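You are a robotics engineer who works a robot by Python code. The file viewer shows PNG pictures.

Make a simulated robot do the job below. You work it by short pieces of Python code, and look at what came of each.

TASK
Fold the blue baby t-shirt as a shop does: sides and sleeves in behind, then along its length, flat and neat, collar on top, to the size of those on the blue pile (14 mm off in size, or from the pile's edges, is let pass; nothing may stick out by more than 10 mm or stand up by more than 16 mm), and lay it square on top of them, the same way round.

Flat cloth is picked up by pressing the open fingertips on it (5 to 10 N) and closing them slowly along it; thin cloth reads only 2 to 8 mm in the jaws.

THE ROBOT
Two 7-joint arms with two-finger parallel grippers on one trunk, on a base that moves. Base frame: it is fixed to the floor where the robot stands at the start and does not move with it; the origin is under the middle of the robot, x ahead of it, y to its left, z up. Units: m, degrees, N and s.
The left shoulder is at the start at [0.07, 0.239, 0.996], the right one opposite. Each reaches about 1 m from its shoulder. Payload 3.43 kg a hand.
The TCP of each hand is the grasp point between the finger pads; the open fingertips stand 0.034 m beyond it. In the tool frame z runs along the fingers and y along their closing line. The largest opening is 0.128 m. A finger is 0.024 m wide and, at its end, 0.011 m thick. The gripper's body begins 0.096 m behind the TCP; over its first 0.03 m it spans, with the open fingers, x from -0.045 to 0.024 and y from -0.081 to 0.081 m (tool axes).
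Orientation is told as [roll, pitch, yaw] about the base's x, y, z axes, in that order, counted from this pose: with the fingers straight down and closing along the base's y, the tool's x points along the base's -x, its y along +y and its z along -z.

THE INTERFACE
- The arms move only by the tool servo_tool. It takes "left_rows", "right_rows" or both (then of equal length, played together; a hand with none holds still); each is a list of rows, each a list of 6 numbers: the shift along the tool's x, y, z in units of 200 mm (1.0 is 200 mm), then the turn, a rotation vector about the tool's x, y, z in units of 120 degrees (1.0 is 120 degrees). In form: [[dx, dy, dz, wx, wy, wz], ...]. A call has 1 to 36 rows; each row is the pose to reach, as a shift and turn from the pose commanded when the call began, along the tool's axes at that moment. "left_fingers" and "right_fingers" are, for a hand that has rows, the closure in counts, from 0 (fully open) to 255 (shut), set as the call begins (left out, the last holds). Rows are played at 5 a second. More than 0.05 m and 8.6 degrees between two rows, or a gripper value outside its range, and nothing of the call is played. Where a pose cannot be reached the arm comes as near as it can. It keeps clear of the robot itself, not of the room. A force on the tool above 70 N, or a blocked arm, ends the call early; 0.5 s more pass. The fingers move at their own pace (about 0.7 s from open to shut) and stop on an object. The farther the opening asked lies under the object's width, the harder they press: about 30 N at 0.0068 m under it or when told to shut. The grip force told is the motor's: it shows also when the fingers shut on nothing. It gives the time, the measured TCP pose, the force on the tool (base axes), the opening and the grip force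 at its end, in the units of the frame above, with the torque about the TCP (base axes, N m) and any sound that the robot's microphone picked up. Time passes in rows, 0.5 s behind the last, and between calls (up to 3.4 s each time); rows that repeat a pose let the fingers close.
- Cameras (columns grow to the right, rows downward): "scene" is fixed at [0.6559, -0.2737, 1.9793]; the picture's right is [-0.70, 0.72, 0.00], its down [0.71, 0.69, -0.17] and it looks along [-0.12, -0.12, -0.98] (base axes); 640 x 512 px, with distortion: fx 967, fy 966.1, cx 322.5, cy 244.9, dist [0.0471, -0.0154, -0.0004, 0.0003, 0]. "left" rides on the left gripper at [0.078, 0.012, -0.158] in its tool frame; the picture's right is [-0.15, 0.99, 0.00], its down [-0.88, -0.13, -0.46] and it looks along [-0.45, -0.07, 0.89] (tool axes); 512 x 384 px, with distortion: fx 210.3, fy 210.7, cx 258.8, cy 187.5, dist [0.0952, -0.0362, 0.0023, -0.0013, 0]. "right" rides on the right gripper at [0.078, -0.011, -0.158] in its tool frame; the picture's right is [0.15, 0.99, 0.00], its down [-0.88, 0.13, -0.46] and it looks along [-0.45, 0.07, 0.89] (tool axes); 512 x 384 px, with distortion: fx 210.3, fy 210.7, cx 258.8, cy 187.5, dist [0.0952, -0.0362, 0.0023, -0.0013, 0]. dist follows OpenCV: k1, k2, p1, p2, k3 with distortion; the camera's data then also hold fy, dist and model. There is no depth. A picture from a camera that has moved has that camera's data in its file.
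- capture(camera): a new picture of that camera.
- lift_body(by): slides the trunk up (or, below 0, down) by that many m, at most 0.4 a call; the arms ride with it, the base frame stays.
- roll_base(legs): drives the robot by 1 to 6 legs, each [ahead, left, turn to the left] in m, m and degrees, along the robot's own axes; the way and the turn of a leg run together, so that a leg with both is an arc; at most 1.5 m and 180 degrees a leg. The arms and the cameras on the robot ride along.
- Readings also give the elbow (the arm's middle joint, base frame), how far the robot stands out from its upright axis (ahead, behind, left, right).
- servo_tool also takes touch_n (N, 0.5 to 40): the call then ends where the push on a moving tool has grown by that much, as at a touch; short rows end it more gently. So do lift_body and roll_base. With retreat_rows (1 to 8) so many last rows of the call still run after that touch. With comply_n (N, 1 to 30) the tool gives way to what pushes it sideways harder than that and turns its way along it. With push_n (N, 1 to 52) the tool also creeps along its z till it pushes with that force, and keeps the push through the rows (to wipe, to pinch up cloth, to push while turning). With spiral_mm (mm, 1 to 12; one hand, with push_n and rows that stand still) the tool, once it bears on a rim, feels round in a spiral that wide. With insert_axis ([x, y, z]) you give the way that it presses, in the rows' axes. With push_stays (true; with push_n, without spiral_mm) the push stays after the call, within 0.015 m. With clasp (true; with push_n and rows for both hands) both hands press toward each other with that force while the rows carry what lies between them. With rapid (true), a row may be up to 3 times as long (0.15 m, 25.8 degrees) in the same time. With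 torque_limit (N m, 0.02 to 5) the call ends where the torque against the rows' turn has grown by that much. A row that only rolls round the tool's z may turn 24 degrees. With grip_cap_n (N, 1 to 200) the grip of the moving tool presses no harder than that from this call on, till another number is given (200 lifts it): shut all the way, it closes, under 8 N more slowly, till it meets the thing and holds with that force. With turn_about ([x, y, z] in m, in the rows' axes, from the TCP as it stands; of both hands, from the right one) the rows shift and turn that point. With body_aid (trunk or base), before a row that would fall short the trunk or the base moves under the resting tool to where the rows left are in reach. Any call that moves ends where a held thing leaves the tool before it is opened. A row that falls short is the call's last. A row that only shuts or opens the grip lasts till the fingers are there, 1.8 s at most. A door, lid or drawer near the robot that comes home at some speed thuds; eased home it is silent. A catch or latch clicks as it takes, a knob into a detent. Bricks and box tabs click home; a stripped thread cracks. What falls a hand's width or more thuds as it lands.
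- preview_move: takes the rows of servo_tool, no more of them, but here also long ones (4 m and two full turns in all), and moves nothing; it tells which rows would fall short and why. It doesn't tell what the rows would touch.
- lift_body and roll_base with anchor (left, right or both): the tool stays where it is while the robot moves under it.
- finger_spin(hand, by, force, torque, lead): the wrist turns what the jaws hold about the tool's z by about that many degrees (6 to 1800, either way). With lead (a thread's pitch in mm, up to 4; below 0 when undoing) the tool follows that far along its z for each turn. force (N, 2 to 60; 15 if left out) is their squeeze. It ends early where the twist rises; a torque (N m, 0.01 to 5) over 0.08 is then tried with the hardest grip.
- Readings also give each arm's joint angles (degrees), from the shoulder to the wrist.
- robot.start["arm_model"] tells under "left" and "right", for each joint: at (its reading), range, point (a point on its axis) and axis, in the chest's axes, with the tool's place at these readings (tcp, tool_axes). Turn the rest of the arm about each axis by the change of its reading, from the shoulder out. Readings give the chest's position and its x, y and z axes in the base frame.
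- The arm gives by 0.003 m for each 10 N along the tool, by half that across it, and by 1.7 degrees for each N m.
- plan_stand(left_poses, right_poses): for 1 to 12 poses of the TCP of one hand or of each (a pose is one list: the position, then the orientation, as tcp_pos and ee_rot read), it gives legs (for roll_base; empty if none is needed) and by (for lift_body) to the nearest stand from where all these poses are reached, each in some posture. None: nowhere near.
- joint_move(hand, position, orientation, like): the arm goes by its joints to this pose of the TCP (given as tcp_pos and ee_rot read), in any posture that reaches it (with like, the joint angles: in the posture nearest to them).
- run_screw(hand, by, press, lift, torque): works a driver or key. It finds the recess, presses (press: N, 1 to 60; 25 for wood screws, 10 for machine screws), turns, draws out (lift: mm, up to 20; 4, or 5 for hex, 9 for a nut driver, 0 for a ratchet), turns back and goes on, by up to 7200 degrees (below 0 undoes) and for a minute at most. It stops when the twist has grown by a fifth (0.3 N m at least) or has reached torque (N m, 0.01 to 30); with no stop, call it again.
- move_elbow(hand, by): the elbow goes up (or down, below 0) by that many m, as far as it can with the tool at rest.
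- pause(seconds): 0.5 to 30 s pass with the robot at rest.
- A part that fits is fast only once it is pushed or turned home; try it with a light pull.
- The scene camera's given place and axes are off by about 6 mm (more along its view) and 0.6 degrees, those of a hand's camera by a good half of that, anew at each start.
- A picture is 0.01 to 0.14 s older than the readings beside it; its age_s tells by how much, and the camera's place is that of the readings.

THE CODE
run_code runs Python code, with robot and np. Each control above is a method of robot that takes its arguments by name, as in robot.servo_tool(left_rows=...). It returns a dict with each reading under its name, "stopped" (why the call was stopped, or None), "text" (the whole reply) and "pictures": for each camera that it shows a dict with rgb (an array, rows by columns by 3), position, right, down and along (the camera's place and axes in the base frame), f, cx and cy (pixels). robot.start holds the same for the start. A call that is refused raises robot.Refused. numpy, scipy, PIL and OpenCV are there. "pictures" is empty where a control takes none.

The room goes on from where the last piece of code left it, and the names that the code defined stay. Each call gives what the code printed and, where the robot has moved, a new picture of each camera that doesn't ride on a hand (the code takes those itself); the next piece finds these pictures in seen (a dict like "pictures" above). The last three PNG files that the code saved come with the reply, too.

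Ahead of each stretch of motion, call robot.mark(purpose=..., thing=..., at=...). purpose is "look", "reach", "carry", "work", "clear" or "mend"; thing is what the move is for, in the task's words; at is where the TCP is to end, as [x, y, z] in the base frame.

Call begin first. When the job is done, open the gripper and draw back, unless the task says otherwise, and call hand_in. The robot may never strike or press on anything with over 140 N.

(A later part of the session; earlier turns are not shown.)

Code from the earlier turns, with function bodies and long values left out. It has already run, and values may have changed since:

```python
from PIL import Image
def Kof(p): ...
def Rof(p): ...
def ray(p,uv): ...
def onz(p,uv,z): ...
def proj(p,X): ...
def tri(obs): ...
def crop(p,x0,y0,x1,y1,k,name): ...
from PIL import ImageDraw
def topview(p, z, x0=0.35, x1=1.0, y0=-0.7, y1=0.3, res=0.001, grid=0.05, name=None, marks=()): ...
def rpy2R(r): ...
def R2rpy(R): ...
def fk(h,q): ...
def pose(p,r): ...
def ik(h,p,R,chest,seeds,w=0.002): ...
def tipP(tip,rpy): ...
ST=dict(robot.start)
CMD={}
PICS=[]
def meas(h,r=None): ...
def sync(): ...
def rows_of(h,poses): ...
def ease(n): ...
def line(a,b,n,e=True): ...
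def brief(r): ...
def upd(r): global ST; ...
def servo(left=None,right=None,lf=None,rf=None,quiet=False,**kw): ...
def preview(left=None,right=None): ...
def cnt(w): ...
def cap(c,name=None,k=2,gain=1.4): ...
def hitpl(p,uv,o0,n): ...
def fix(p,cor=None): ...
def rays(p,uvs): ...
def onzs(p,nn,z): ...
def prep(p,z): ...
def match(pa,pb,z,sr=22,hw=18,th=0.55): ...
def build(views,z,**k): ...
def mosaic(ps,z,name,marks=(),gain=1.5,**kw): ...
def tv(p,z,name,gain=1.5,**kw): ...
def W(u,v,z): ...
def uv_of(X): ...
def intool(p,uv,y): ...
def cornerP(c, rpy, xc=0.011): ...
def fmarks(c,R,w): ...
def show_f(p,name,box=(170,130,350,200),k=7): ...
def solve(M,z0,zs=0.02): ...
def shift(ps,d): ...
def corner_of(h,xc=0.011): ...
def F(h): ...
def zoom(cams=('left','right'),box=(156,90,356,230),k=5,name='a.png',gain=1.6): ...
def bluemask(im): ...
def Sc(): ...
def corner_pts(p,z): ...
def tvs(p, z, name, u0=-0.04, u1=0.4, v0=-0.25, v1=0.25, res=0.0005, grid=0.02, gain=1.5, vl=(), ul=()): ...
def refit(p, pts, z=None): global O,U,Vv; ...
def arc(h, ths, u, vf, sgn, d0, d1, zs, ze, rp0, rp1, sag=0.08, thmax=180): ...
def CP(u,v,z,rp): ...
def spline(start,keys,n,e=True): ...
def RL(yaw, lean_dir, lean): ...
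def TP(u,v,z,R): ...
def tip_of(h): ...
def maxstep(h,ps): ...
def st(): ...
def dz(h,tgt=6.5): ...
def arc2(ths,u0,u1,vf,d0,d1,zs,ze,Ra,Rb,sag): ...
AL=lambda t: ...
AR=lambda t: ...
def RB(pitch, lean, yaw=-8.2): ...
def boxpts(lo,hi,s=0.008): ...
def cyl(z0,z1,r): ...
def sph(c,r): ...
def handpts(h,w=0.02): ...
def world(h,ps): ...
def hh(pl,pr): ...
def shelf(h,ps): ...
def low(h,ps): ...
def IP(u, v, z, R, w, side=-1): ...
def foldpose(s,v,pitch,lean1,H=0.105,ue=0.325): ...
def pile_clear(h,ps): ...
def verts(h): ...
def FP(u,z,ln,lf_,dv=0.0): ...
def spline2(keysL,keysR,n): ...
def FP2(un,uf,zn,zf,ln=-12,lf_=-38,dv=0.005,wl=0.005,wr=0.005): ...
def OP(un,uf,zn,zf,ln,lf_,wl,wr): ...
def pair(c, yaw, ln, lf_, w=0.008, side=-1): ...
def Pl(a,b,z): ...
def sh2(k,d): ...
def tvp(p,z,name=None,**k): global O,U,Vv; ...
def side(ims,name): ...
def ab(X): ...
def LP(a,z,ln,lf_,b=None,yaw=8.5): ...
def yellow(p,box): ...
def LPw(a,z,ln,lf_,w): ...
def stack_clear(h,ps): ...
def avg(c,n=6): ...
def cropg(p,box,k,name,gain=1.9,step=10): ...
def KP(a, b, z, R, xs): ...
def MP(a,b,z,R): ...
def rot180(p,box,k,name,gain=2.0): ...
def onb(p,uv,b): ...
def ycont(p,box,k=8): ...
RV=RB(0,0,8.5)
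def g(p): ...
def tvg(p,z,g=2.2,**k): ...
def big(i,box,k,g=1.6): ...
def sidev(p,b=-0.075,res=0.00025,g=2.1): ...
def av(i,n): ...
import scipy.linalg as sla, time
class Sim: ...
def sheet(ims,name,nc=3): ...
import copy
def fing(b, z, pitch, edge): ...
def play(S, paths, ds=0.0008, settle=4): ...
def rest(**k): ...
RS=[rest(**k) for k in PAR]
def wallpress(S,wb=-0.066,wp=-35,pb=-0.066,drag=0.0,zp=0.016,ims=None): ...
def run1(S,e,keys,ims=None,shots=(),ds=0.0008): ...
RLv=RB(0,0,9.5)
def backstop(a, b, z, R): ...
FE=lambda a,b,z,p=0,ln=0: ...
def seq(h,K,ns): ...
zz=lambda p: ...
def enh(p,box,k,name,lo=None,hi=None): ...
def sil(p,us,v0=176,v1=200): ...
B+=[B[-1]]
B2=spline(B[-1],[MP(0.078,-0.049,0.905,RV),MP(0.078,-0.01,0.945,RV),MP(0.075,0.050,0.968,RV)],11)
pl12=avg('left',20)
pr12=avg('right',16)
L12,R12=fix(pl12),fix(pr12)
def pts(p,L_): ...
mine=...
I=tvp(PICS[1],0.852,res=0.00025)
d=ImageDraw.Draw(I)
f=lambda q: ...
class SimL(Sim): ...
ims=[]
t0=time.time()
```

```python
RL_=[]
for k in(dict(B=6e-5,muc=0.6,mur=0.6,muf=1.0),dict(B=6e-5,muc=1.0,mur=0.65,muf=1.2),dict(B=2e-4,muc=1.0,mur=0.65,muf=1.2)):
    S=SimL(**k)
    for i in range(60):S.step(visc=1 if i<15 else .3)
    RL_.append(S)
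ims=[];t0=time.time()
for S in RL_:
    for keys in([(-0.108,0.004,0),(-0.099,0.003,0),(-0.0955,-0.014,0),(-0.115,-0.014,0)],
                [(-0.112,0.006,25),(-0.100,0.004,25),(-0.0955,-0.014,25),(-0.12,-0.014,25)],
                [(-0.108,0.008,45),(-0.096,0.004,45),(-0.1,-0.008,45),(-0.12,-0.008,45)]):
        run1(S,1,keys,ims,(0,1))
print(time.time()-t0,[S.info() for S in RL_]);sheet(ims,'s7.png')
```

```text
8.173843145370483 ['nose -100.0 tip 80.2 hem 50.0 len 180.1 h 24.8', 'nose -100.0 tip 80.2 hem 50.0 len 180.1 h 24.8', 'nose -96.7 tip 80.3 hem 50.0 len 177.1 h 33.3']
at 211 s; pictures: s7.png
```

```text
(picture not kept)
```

```python
def jaws(c,z,w,ln):
    th=np.radians(ln);R=np.array([[np.cos(th),-np.sin(th)],[np.sin(th),np.cos(th)]])
    return {nm:np.r_[np.array([c,z])+R@[sg*(w/2+0.0055),0.04],th,0.0055,0.04] for nm,sg in(('A',1),('B',-1))}
def runj(S,keys,ims=None,shots=(),ds=0.0007):
    S=copy.deepcopy(S);keys=np.array(keys,float)
    for k in range(len(keys)-1):
        d=keys[k+1]-keys[k];m=max(int((np.hypot(d[0],d[1])+abs(d[2])/2+abs(d[3])*0.0003)/ds),1)
        for i in range(1,m+1):S.step(jaws(*(keys[k]+d*i/m)),it=10)
        if ims is not None and k in shots:ims.append(S.img('k%d %s'%(k,{a:round(b,1) for a,b in S.F.items()})))
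    for i in range(12):S.step()
    if ims is not None:ims.append(S.img('out'))
    return S
ims=[];t0=time.time()
for S in RL_:
    n=S.x[:,0].min()-S.t/2
    for zt,ln,wc in((0.014,12,0.013),(0.017,20,0.013),(0.012,25,0.013)):
        runj(S,[(n+0.011,0.04,0.032,ln),(n+0.011,zt,0.032,ln),(n+0.008,zt,wc,ln),(n+0.004,zt+0.008,wc,ln),(n-0.010,zt+0.008,wc,ln),(n-0.010,zt+0.010,0.03,ln),(n-0.012,0.05,0.03,ln)],ims,(1,3))
print(time.time()-t0);sheet(ims,'s8.png')
```

```text
16.496731519699097
at 211 s; pictures: s8.png
```

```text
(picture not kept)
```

```python
ims=[];t0=time.time()
for S in RS[:2]:
    S=run1(S,1,[(-0.075,0.016,0),(-0.075,0.0075,0),(-0.053,0.0075,0),(-0.055,0.022,0),(-0.07,0.04,0),(-0.09,0.05,0)],ds=0.001)
    for keys in([(-0.0745,0.03,0),(-0.0745,0.012,0),(-0.066,0.008,0),(-0.065,0.0052,0),(-0.066,0.035,0)],[(-0.076,0.025,0),(-0.068,0.015,0),(-0.064,0.0052,0),(-0.064,0.005,0),(-0.066,0.035,0)]):
        ims.append(S.img('start'));run1(S,1,keys,ims,(2,),ds=0.001)
print(time.time()-t0);sheet(ims,'s9.png')
for rp in(0,10,15,20):
    print(rp,[[float(round(hh(KP(0.124,-0.060,0.8635,RB(0,ll,yl),-1),MP(0.022,0.010,0.874,RB(rp,0,-81.5))),3)) for yl in(9.5,0,20)] for ll in(0,6,10)])
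```

```text
20.652190685272217
0 [[0.003, 0.003, 0.002], [0.009, 0.008, 0.007], [0.019, 0.017, 0.016]]
10 [[0.018, 0.018, 0.014], [0.028, 0.031, 0.019], [0.028, 0.035, 0.021]]
15 [[0.03, 0.029, 0.024], [0.032, 0.04, 0.024], [0.032, 0.038, 0.026]]
20 [[0.037, 0.04, 0.03], [0.037, 0.044, 0.031], [0.04, 0.045, 0.038]]
at 211 s; pictures: s9.png
```

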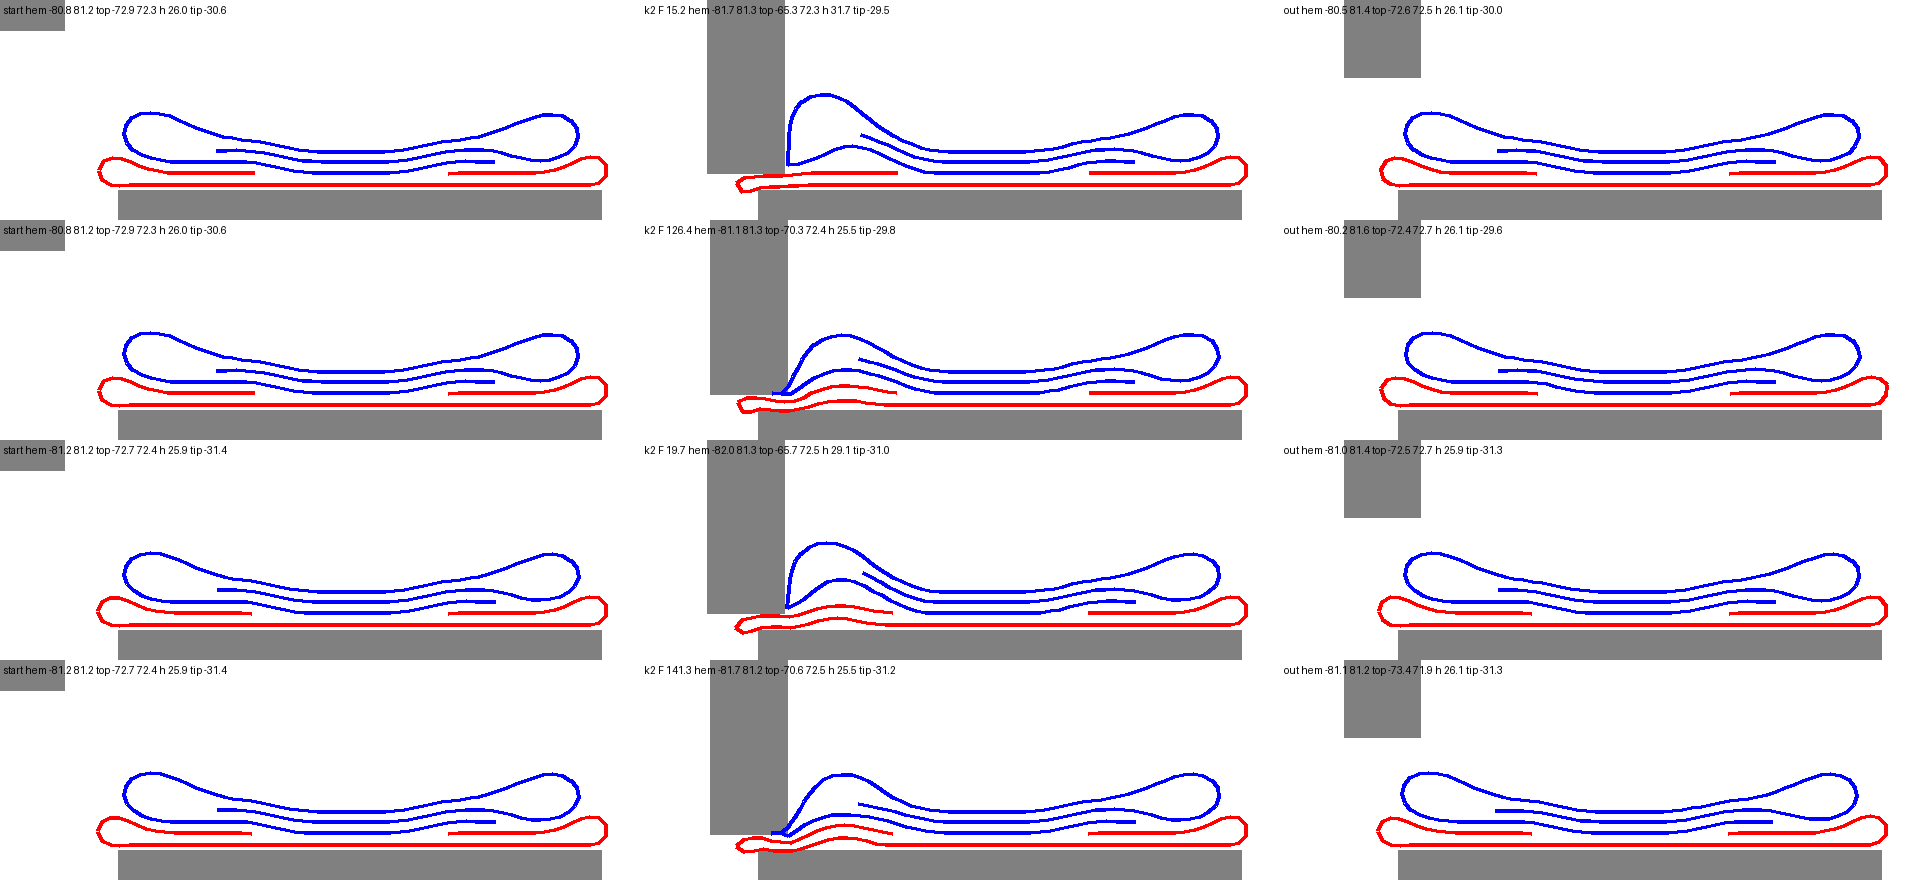

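```python
RD=RB(14,0,-81.5)
n=17
B=spline(CMD['right'],[MP(0.035,0.022,0.935,RB(8,0,-52)),KP(0.020,0.010,0.900,RD,-1),KP(0.020,0.010,0.8728,RD,-1)],n)
A=spline(CMD['left'],[KP(0.123,-0.082,0.905,RB(-16,0,9.5),-1),KP(0.123,-0.0705,0.886,RLv,-1),KP(0.123,-0.0695,0.871,RLv,-1)],n)
A2=spline(A[-1],[KP(0.123,-0.0615,0.8675,RLv,-1),KP(0.123,-0.060,0.8635,RLv,-1)],5)
A=A+A2+[A2[-1]]*2;B=[CMD['right']]*0+spline(CMD['right'],[MP(0.035,0.022,0.935,RB(8,0,-52)),KP(0.020,0.010,0.900,RD,-1),KP(0.020,0.010,0.8728,RD,-1)],20);B+=[B[-1]]*4
print(maxstep('left',A),maxstep('right',B),[float(round(hh(a,b),3)) for a,b in zip(A,B)],min(shelf('right',b) for b in B))
```

```text
(np.float64(0.008), np.float64(3.8)) (np.float64(0.013), np.float64(6.3)) [0.142, 0.14, 0.139, 0.136, 0.126, 0.114, 0.103, 0.093, 0.084, 0.075, 0.062, 0.049, 0.038, 0.029, 0.022, 0.022, 0.019, 0.017, 0.017, 0.016, 0.017, 0.017, 0.017, 0.017] 0.045488521827225736
at 211 s; pictures: none, as the robot has not moved
```

```python
RD=RB(20,0,-81.5)
B=spline(CMD['right'],[MP(0.035,0.022,0.935,RB(12,0,-52)),KP(0.019,0.010,0.900,RD,-1),KP(0.019,0.010,0.8725,RD,-1)],18);B+=[B[-1]]*3
A=spline(CMD['left'],[KP(0.123,-0.082,0.905,RB(-16,0,9.5),-1),KP(0.123,-0.0705,0.886,RLv,-1),KP(0.123,-0.0695,0.871,RLv,-1)],14)
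A2=spline(A[-1],[KP(0.123,-0.0615,0.8675,RLv,-1),KP(0.123,-0.060,0.8635,RLv,-1)],5);A=A+A2+[A2[-1]]*2
m=min(hh(a,b) for a,b in zip(A,B));pv=preview(left=A,right=B)['text'];print(len(A),len(B),maxstep('left',A),maxstep('right',B),m)
assert m>0.02 and 'every row' in pv
robot.mark(purpose='work',thing='blue baby t-shirt (even the length fold)',at=B[-1][0].tolist())
r=servo(left=A,right=B,rf=cnt(0.07));print(ab(tip_of('left')),ST['left_ft_torque'],ST['right_ft_torque'])
pl13=avg('left',8);pr13=avg('right',8)
Image.fromarray(np.clip(pr13['rgb']*1.6,0,255).astype('u1')).resize((1024,768),Image.BICUBIC).save('r13.png')
rot180(pl13,(115,135,325,255),6,'l13.png',2.0)
side([tvp(pr13,0.88)],'tv13.png')
```

```text
every row is in reach
21 21 (np.float64(0.01), np.float64(4.6)) (np.float64(0.014), np.float64(7.0)) 0.03170313008409116
t 214.8 stopped None
  left [0.5468, 0.0838, 0.898] [0.1, 0.0, 9.3] F [-0.9, -0.1, 0.7] w 0.0046 g 0.1 q [115.9, 26.2, -102.7, 106.0, 111.9, -83.3, 84.8] el [0.428, 0.401, 1.164]
  right [0.6427, -0.0078, 0.9086] [-0.1, 20.2, -81.4] F [1.0, -0.2, 2.1] w 0.0696 g 0.0 q [103.3, 22.3, -90.0, 84.2, -66.5, 79.7, -36.3] el [0.469, -0.371, 1.09]
  chest [0.0038, -0.0017, 0.9961] ["left joints allow a turn about the tool's z of: [260.0, -110.0]", "right joints allow a turn about the tool's z of: [240.0, -140.0]"]
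[ 0.1218 -0.0715  0.864 ] [0.03, -0.07, 0.02] [-0.02, 0.17, 0.04]
at 215 s; pictures: scene, r13.png, l13.png, tv13.png
```

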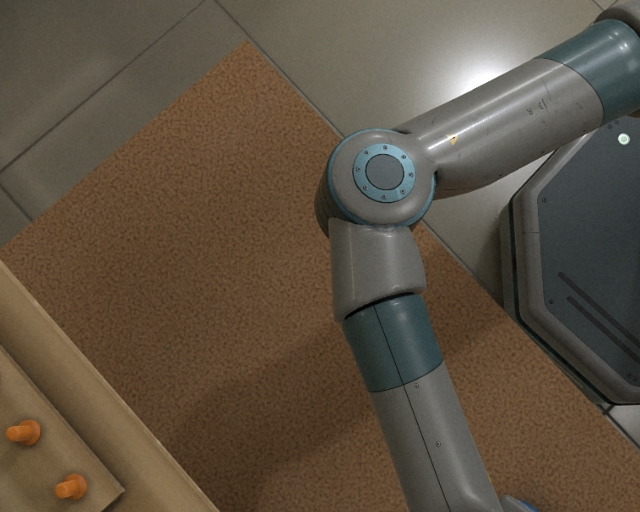

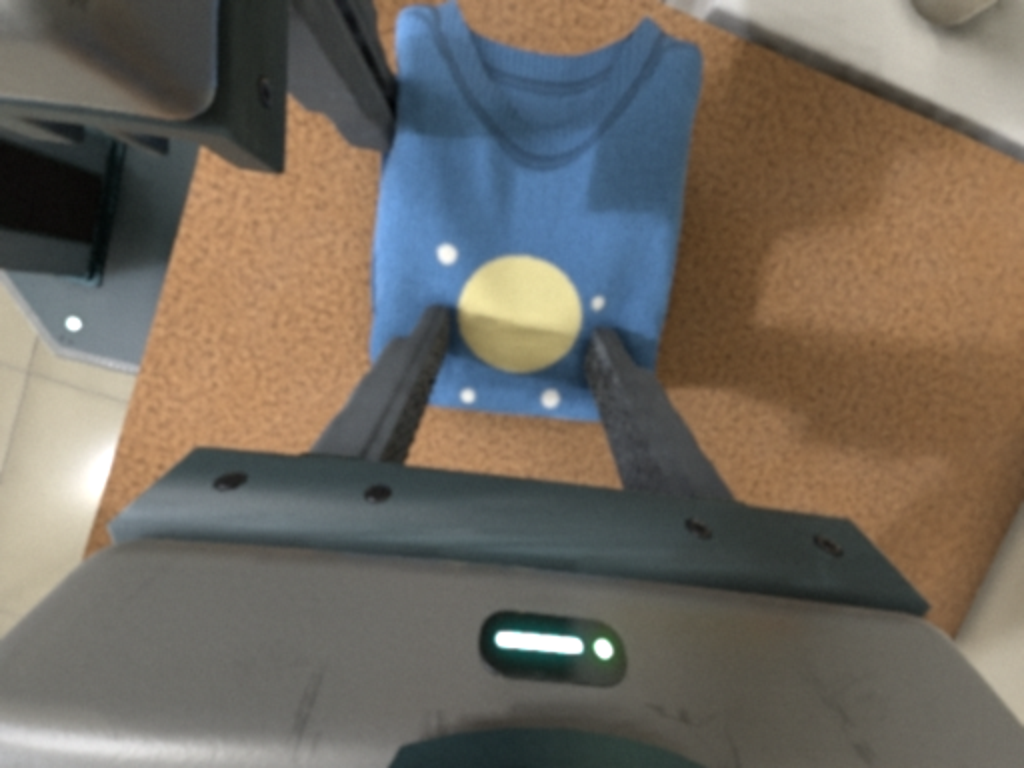

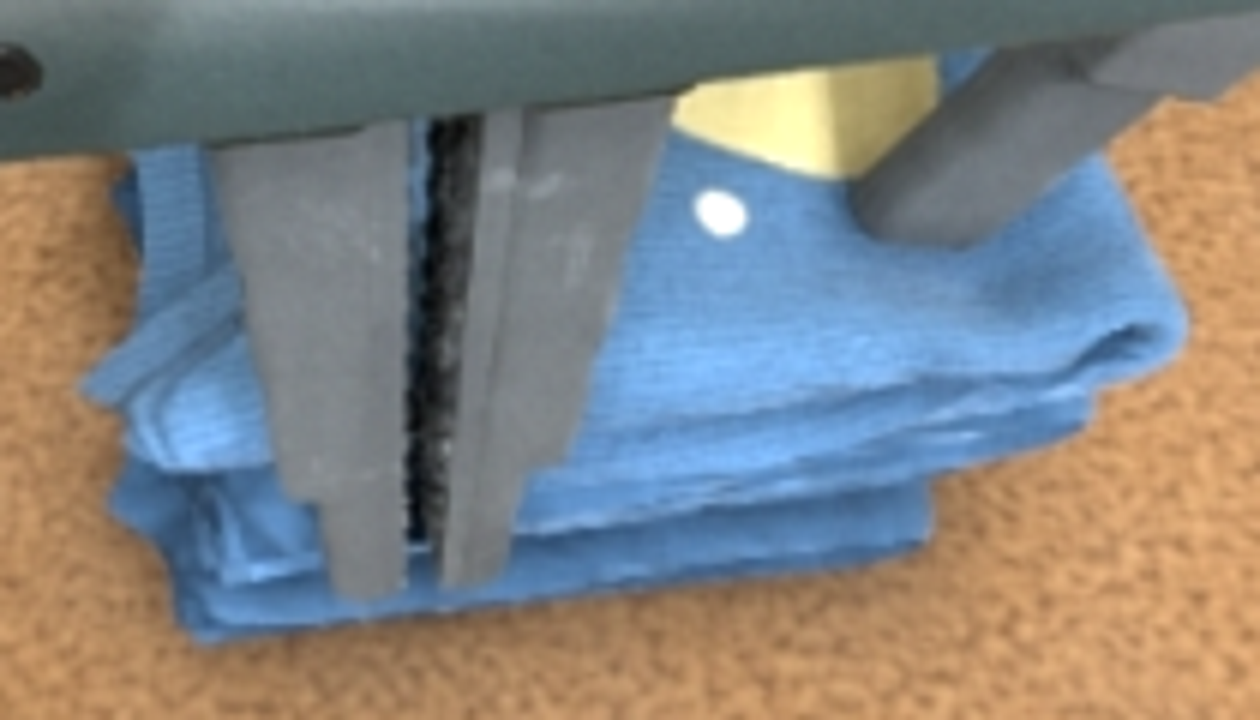

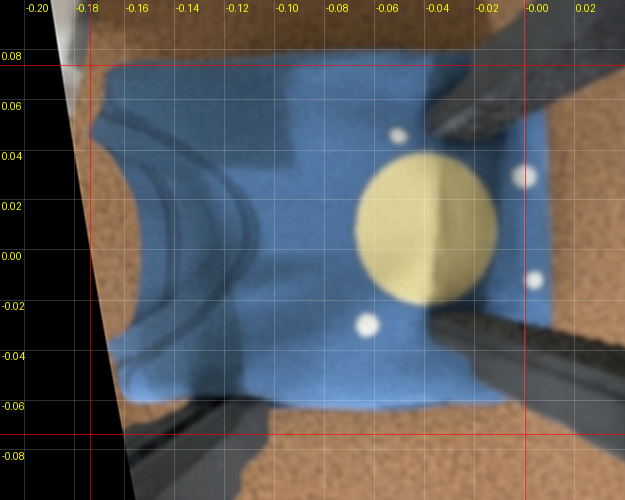

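```python
B=line(CMD['right'],KP(0.009,0.010,0.8725,RD,-1),5);B+=[B[-1]]
r=servo(right=B,touch_n=8)
pl14=avg('left',8);pr14=avg('right',8)
zz2=lambda p:Image.fromarray(np.clip(p['rgb']*2.0,0,255).astype('u1')).crop((105,135,325,255)).resize((1100,600),Image.BICUBIC).rotate(180)
I=Image.new('RGB',(1100,1200));I.paste(zz2(pl13),(0,0));I.paste(zz2(pl14),(0,600));I.save('l14.png')
side([tvp(pr13,0.88),tvp(pr14,0.88)],'tv14.png')
```

```text
t 216.2 stopped None
  left [0.5468, 0.0838, 0.8979] [0.1, 0.0, 9.3] F [-1.0, 0.1, 0.5] w 0.0046 g 0.1 q [115.9, 26.2, -102.7, 106.0, 111.9, -83.3, 84.8] el [0.429, 0.401, 1.164]
  right [0.6442, -0.0174, 0.9081] [-0.1, 20.2, -81.4] F [0.9, 0.6, 1.8] w 0.0696 g 0.0 q [103.1, 23.4, -89.9, 84.5, -66.6, 80.0, -36.9] el [0.467, -0.378, 1.089]
  chest [0.0038, -0.0017, 0.9961] ["right joints allow a turn about the tool's z of: [240.0, -140.0]"]
at 221 s; pictures: scene, l14.png, tv14.png
```

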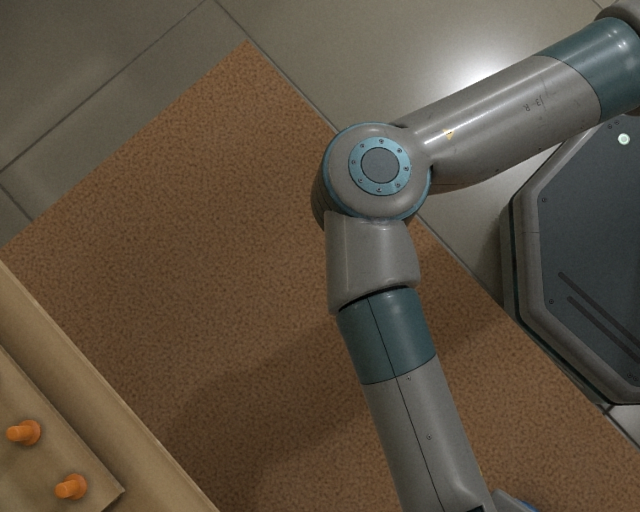

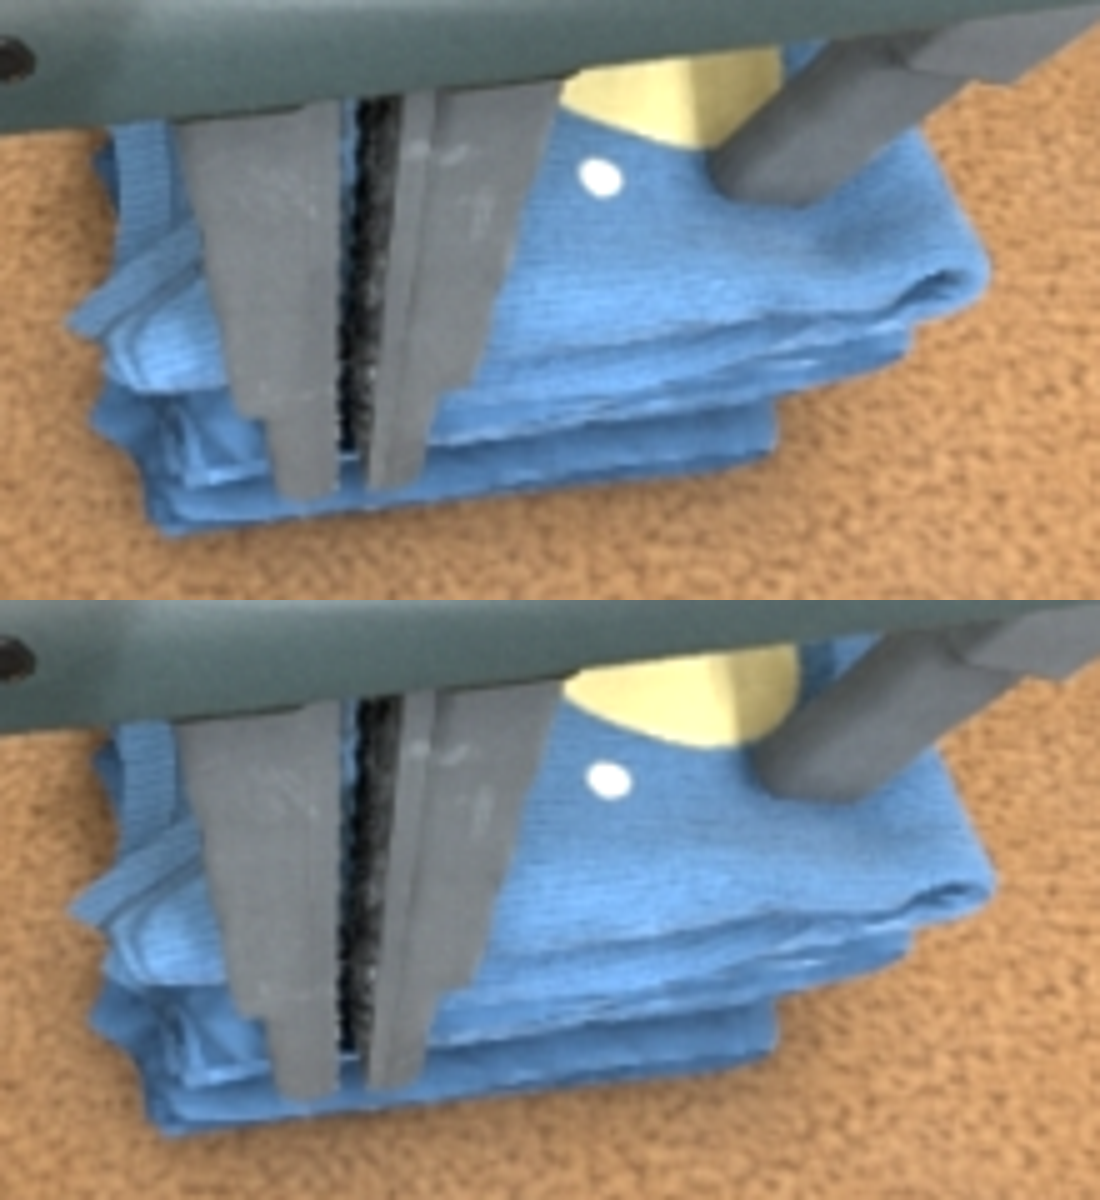

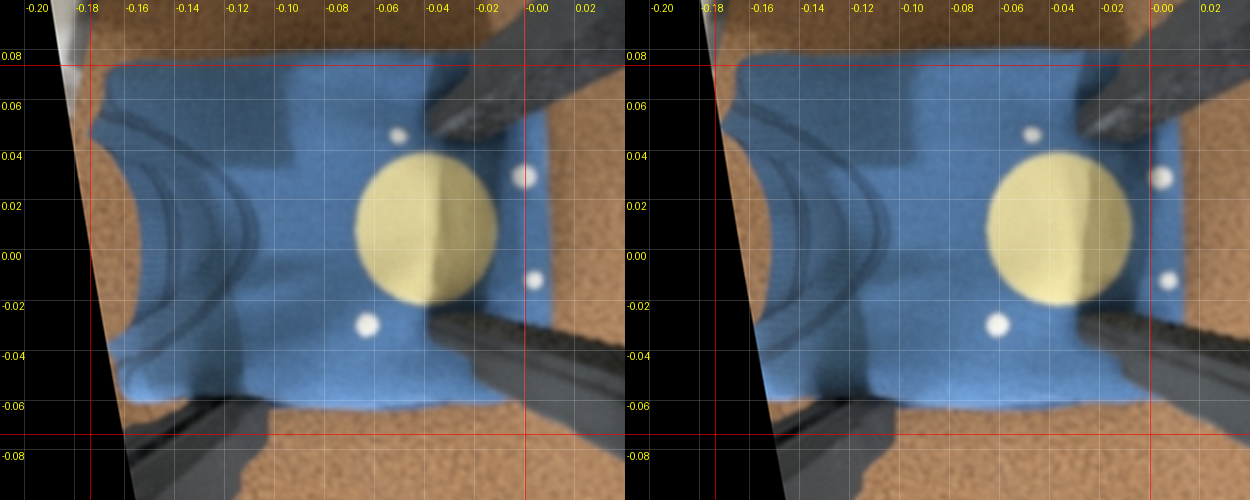

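```python
RF=RB(0,0,-81.5);RF5=RB(-4,0,-81.5)
A0=line(CMD['left'],KP(0.123,-0.062,0.897,RLv,-1),5);B0=spline(CMD['right'],[KP(0.009,0.010,0.892,RD,-1),KP(0.0,0.009,0.897,RD,-1)],5)
A1=spline(A0[-1],[MP(0.155,-0.040,0.915,RB(0,0,-30)),MP(0.188,0.004,0.902,RF),MP(0.188,0.005,0.872,RF),KP(0.164,0.005,0.8635,RF,-1)],20)
B1=spline(B0[-1],[MP(-0.036,0.008,0.895,RB(12,0,-81.5)),MP(-0.046,0.007,0.868,RB(4,0,-81.5)),KP(-0.026,0.007,0.851,RF5,1)],20)
B2=line(B1[-1],KP(-0.0045,0.005,0.850,RF5,1),7)
A=A0+A1+[A1[-1]]*7;B=B0+B1+B2
print(maxstep('left',A),maxstep('right',B));print([float(round(hh(a,b),3)) for a,b in zip(A,B)]);print(min(shelf('left',a) for a in A))
print(preview(left=A,right=B)['text'])
```

```text
(np.float64(0.018), np.float64(6.5)) (np.float64(0.007), np.float64(1.6))
[0.039, 0.039, 0.038, 0.037, 0.036, 0.036, 0.037, 0.039, 0.043, 0.048, 0.055, 0.062, 0.07, 0.076, 0.083, 0.089, 0.09, 0.091, 0.092, 0.09, 0.087, 0.082, 0.076, 0.07, 0.055, 0.053, 0.05, 0.046, 0.042, 0.039, 0.036, 0.033]
0.10559419003225477
every row is in reach
every row is in reach
at 221 s; pictures: scene
```

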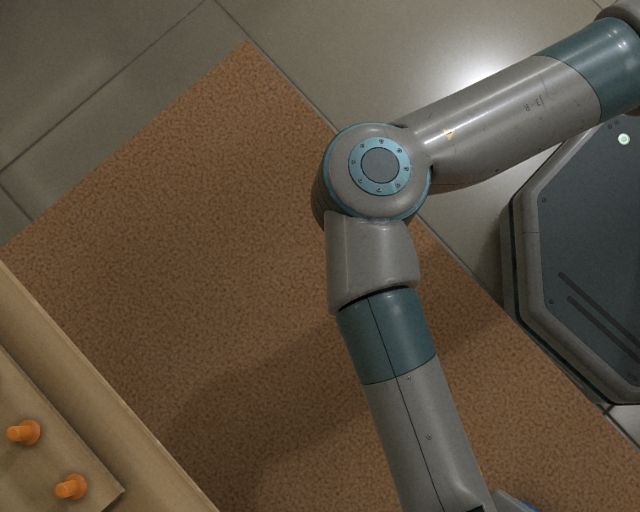

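```python
robot.mark(purpose='reach',thing='blue baby t-shirt (square its length on the pile)',at=B1[-1][0].tolist())
r=servo(left=A0,right=B0,quiet=True)
A1=spline(CMD['left'],[MP(0.155,-0.040,0.915,RB(0,0,-30)),MP(0.188,0.004,0.902,RF),MP(0.188,0.005,0.872,RF),KP(0.166,0.005,0.8635,RF,-1)],18)
B1=spline(CMD['right'],[MP(-0.036,0.008,0.895,RB(12,0,-81.5)),MP(-0.046,0.007,0.868,RB(4,0,-81.5)),KP(-0.026,0.007,0.851,RF5,1)],18)
print(maxstep('left',A1))
r=servo(left=A1,right=B1,lf=cnt(0.112),rf=cnt(0.08))
pl15=avg('left',8);pr15=avg('right',8)
Image.fromarray(np.clip(pr15['rgb']*1.6,0,255).astype('u1')).resize((1024,768),Image.BICUBIC).save('r15.png')
Image.fromarray(np.clip(pl15['rgb']*1.8,0,255).astype('u1')).resize((1024,768),Image.BICUBIC).save('l15.png')
side([tvp(pl15,0.876),tvp(pr15,0.876)],'tv15.png')
```

```text
(np.float64(0.018), np.float64(7.2))
t 226.4 stopped None
  left [0.615, 0.15, 0.8974] [0.0, 0.3, -81.5] F [0.1, 0.6, 0.0] w 0.1116 g 0.0 q [106.5, 31.4, -93.1, 95.5, 104.2, -94.4, -17.6] el [0.434, 0.435, 1.104]
  right [0.648, -0.0617, 0.8855] [0.0, -4.1, -81.4] F [-0.2, -0.9, 0.0] w 0.0794 g 0.0 q [107.9, 17.7, -98.6, 84.0, -75.2, 92.2, -33.5] el [0.471, -0.338, 1.121]
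  chest [0.0042, -0.0014, 0.9968] ["left joints allow a turn about the tool's z of: [150.0, -210.0]", "right joints allow a turn about the tool's z of: [230.0, -140.0]"]
at 226 s; pictures: scene, r15.png, l15.png, tv15.png
```

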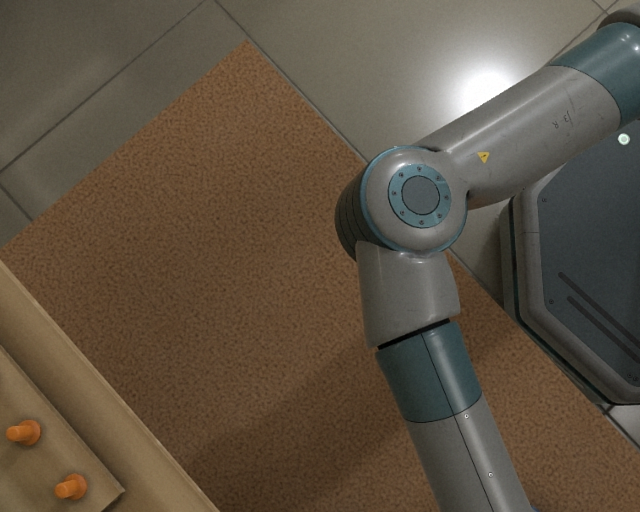

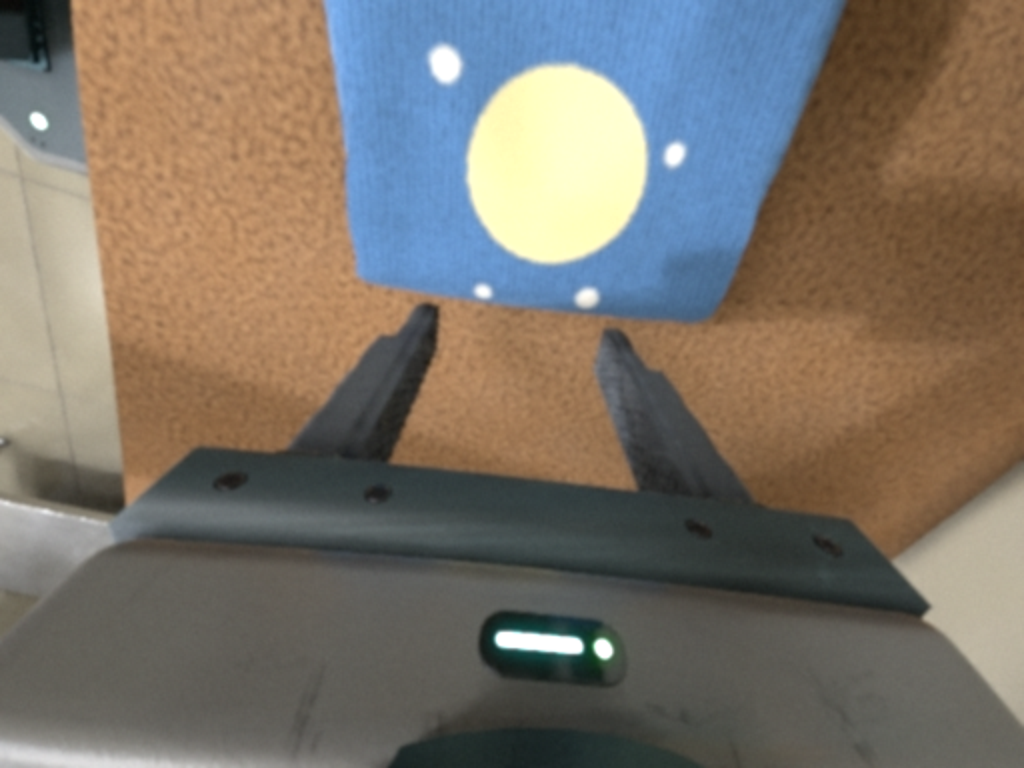

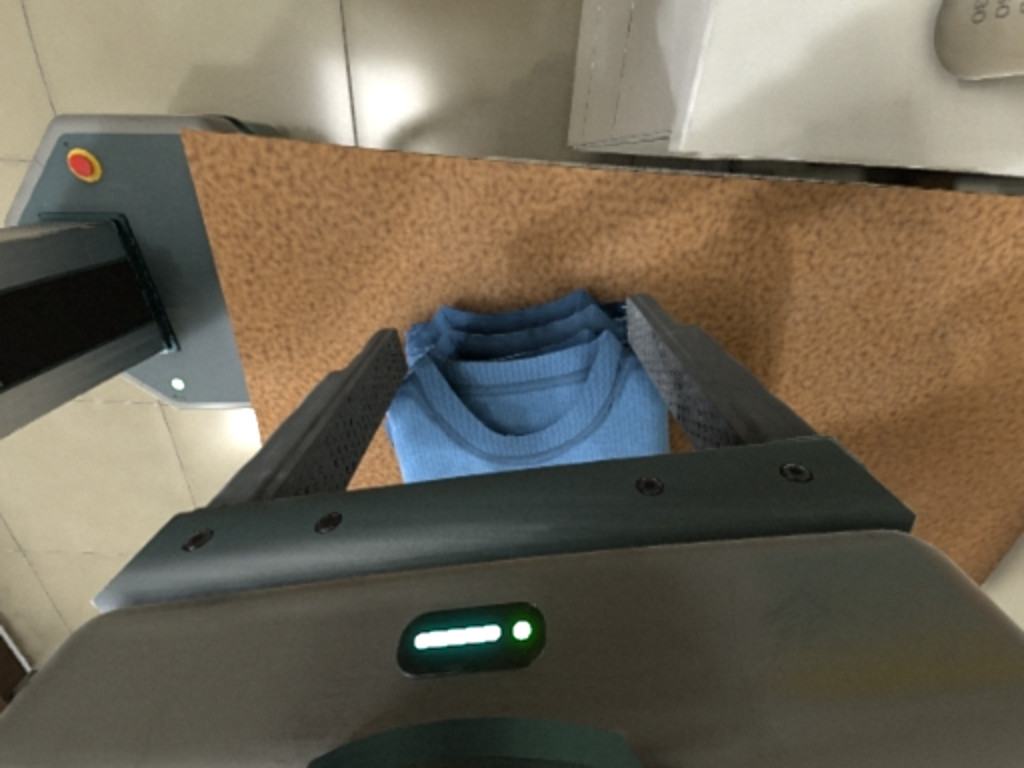

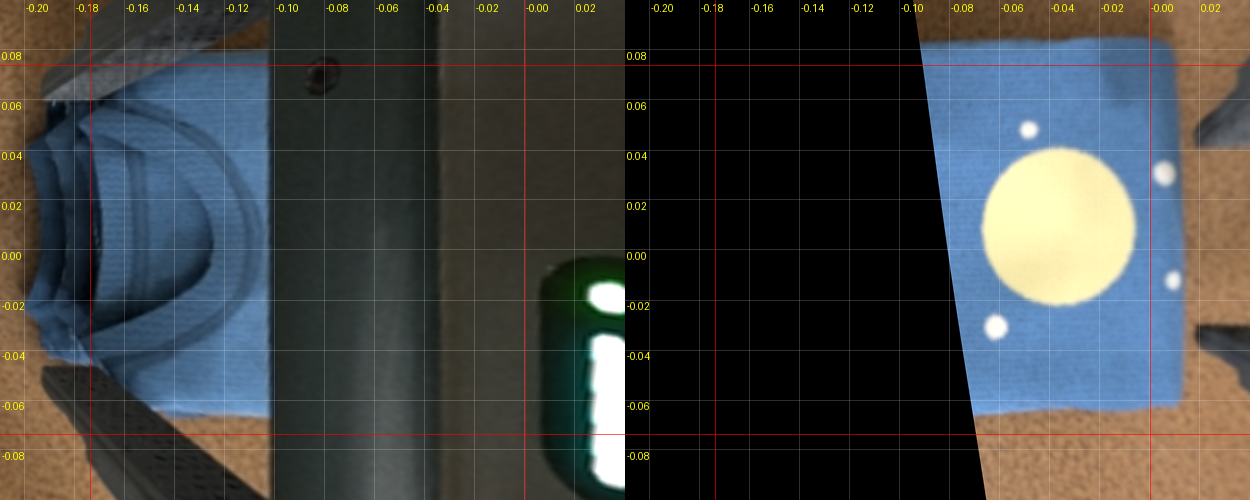

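```python
B=line(CMD['right'],KP(-0.0025,0.005,0.8495,RF5,1),8);A=line(CMD['left'],KP(0.161,0.005,0.8635,RF,-1),3);A+=[A[-1]]*5
A+=[A[-1]];B+=[B[-1]]
robot.mark(purpose='work',thing='blue baby t-shirt (square its length on the pile)',at=B[-1][0].tolist())
r=servo(left=A,right=B,touch_n=8)
pl16=avg('left',8);pr16=avg('right',8)
cr_=lambda p,box,k,g:Image.fromarray(np.clip(p['rgb']*g,0,255).astype('u1')).crop(box).resize(((box[2]-box[0])*k,(box[3]-box[1])*k),Image.BICUBIC)
side([cr_(pl15,(180,130,350,250),5,2.0),cr_(pl16,(180,130,350,250),5,2.0)],'l16.png')
Image.fromarray(np.clip(pr16['rgb']*1.6,0,255).astype('u1')).resize((1024,768),Image.BICUBIC).save('r16.png')
side([tvp(pl16,0.876),tvp(pr16,0.876)],'tv16.png')
```

```text
t 228.5 stopped None
  left [0.6153, 0.1452, 0.8973] [0.0, 0.3, -81.6] F [0.1, 0.7, -1.0] w 0.1116 g 0.0 q [106.4, 30.8, -93.0, 95.3, 104.1, -94.3, -17.3] el [0.436, 0.432, 1.104]
  right [0.6422, -0.0382, 0.8841] [0.0, -4.2, -81.3] F [0.2, -1.6, -0.1] w 0.0794 g 0.3 q [108.2, 15.2, -99.1, 83.5, -74.5, 91.4, -31.7] el [0.474, -0.32, 1.125]
  chest [0.0041, -0.0013, 0.9972] ["left joints allow a turn about the tool's z of: [150.0, -210.0]", "right joints allow a turn about the tool's z of: [220.0, -140.0]"]
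at 229 s; pictures: scene, l16.png, r16.png, tv16.png
```

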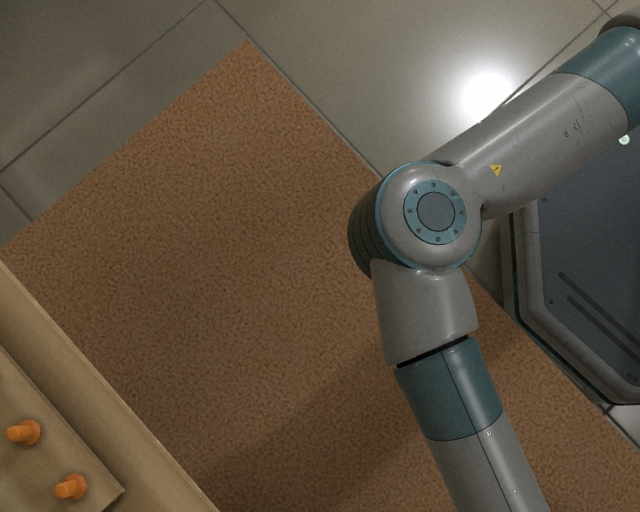

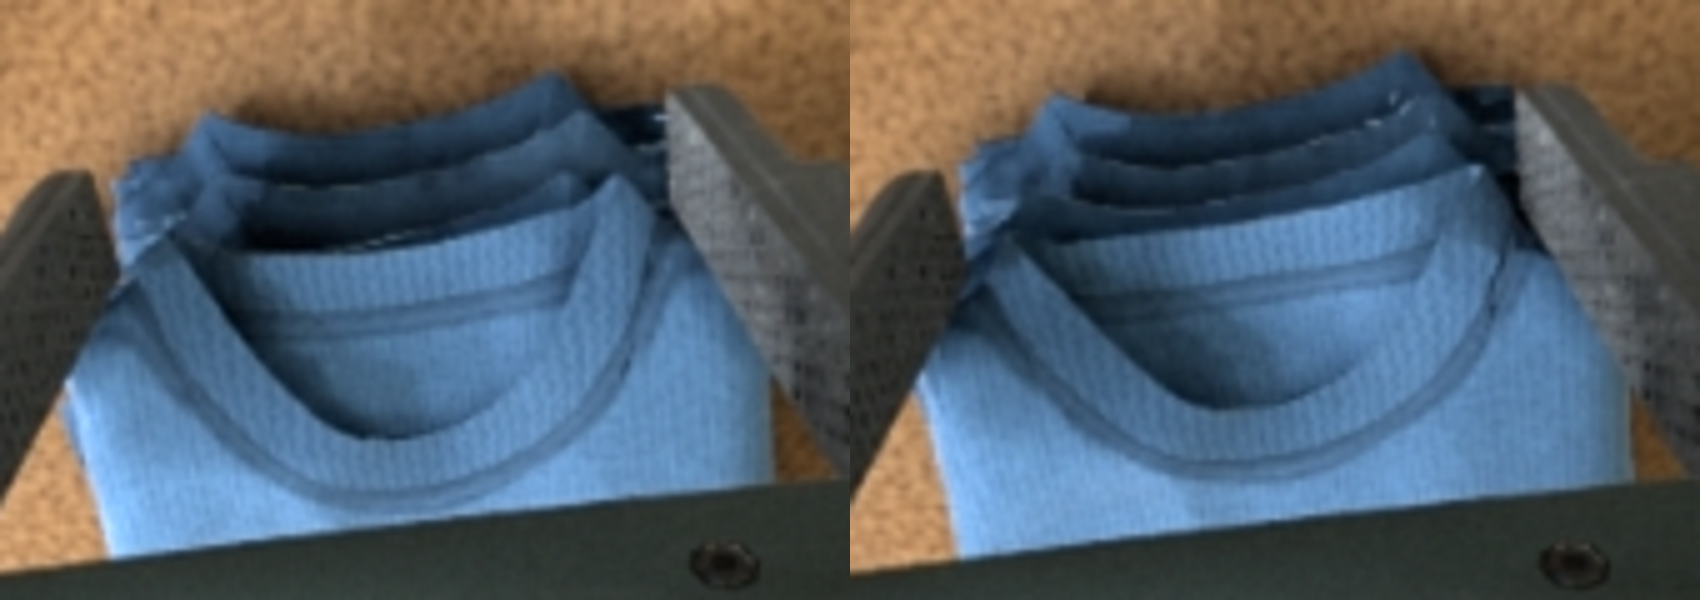

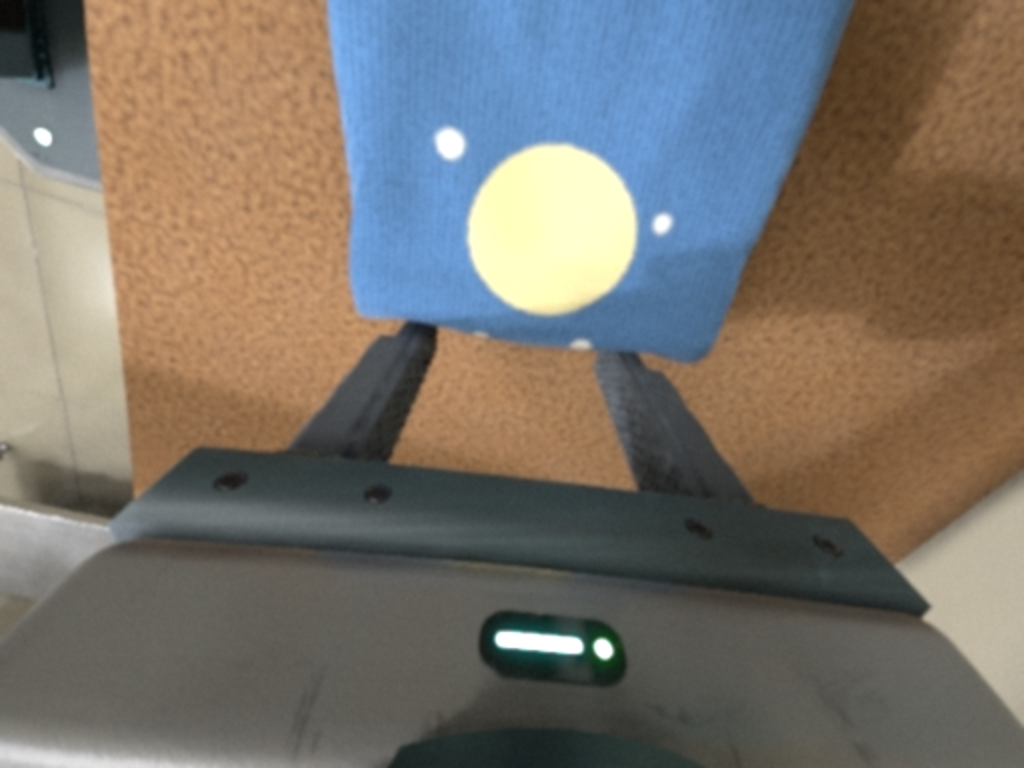

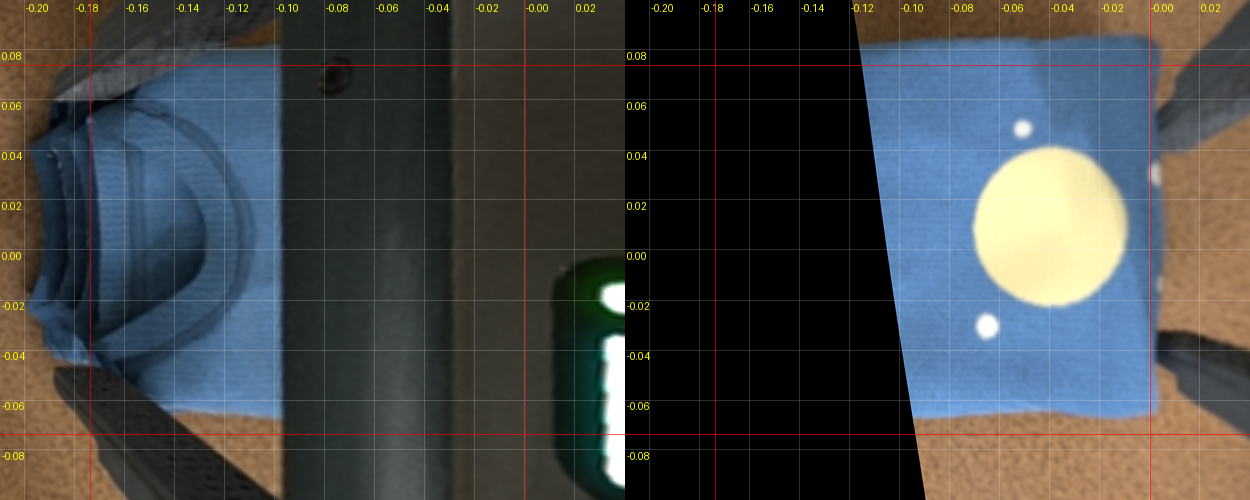

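```python
L15,L16,R15,R16=fix(pl15),fix(pl16),fix(pr15),fix(pr16)
c=lambda x,y:(180+x/5-.5,130+y/5-.5)
for n,a_,b_,z in[('bottom far tip',(552,70),(555,50),0.810),('2nd far tip',(577,107),(580,90),0.8306),('top far tip',(570,172),(588,130),0.851),('my far tip',(618,172),(627,163),0.872),('my near tip',(170,235),(160,232),0.866),('neck back',(380,253),(380,218),0.868),('bottom near tip',(208,112),(206,93),0.810)]:
    print(n,np.round(ab(onz(L15,c(*a_),z)),4),np.round(ab(onz(L16,c(*b_),z)),4))
for n,u,v,z in[('star',(222.5,32),(225,71.7),0.885),('far star',(337.3,77),(331,111.5),0.886)]:print(n,np.round(ab(onz(R15,u,z)),4),np.round(ab(onz(R16,v,z)),4))
side([cr_(pr15,(150,100,390,190),4,1.6)],'n15.png');side([cr_(pr16,(150,110,390,200),4,1.6)],'n16.png')
```

```text
bottom far tip [0.1807 0.047  0.81  ] [0.1805 0.0479 0.81  ]
2nd far tip [0.1775 0.0498 0.8306] [0.1765 0.0505 0.8306]
top far tip [0.1704 0.0449 0.851 ] [0.1743 0.049  0.851 ]
my far tip [0.1776 0.0515 0.872 ] [0.1743 0.053  0.872 ]
my near tip [ 0.1742 -0.038   0.866 ] [ 0.1703 -0.0401  0.866 ]
neck back [0.1653 0.0037 0.868 ] [0.168  0.0046 0.868 ]
bottom near tip [ 0.1821 -0.0376  0.81  ] [ 0.1819 -0.0372  0.81  ]
star [ 0.0612 -0.0291  0.885 ] [ 0.0658 -0.0288  0.885 ]
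far star [0.0489 0.0453 0.886 ] [0.0527 0.0455 0.886 ]
at 229 s; pictures: n15.png, n16.png
```

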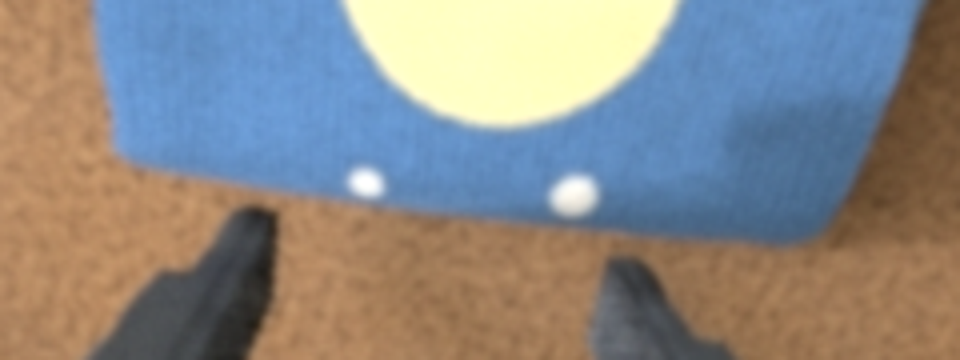

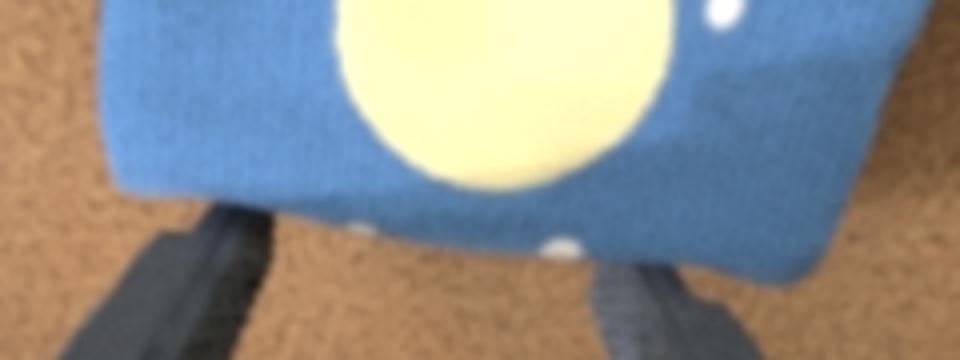

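```python
B=line(CMD['right'],KP(-0.0003,0.0045,0.8455,RF5,1),4);A=line(CMD['left'],KP(0.156,0.005,0.8635,RF,-1),4);A+=[A[-1]];B+=[B[-1]]
r=servo(left=A,right=B,touch_n=8)
pl17=avg('left',3);pr17=avg('right',3)
B=spline(CMD['right'],[KP(-0.018,0.005,0.846,RF5,1),KP(-0.030,0.005,0.885,RB(6,0,-81.5),1),MP(-0.005,0.005,0.945,RB(16,0,-81.5))],11)
print(maxstep('right',B),min(hh(CMD['left'],b) for b in B))
robot.mark(purpose='clear',thing='blue baby t-shirt',at=B[-1][0].tolist())
r=servo(right=B)
pl18=avg('left',8);pr18=avg('right',8)
side([cr_(pl17,(180,130,350,250),5,2.0),cr_(pl18,(180,130,350,250),5,2.0)],'l18.png')
Image.fromarray(np.clip(pr18['rgb']*1.6,0,255).astype('u1')).resize((1024,768),Image.BICUBIC).save('r18.png')
side([tvp(pr17,0.876),tvp(pr18,0.876)],'tv18.png')
```

```text
t 229.7 stopped None
  left [0.6162, 0.1401, 0.8972] [0.0, 0.3, -81.6] F [-0.1, 0.7, -0.6] w 0.1116 g 0.2 q [106.3, 30.2, -92.9, 94.9, 104.1, -94.3, -17.0] el [0.438, 0.428, 1.105]
  right [0.6415, -0.0363, 0.8802] [0.0, -4.2, -81.3] F [0.5, -1.7, 0.9] w 0.0794 g 0.0 q [107.9, 15.0, -99.2, 83.6, -74.7, 91.1, -31.4] el [0.475, -0.318, 1.123]
  chest [0.0042, -0.0014, 0.9972] ["left joints allow a turn about the tool's z of: [150.0, -210.0]", "right joints allow a turn about the tool's z of: [220.0, -140.0]"]
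(np.float64(0.014), np.float64(3.0)) 0.03302463683759098
t 232.6 stopped None
  left [0.6162, 0.1399, 0.8973] [0.0, 0.3, -81.6] F [0.0, 0.5, -0.8] w 0.1116 g 0.1 q [106.3, 30.2, -92.9, 94.9, 104.1, -94.3, -17.0] el [0.438, 0.428, 1.105]
  right [0.6427, -0.0408, 0.977] [0.1, 16.0, -81.3] F [1.0, -0.7, 0.0] w 0.0794 g 0.0 q [108.8, 22.9, -88.0, 80.9, -64.5, 88.9, -37.5] el [0.457, -0.375, 1.13]
  chest [0.0042, -0.0017, 0.9972] ["right joints allow a turn about the tool's z of: [240.0, -140.0]"]
at 233 s; pictures: scene, l18.png, r18.png, tv18.png
```

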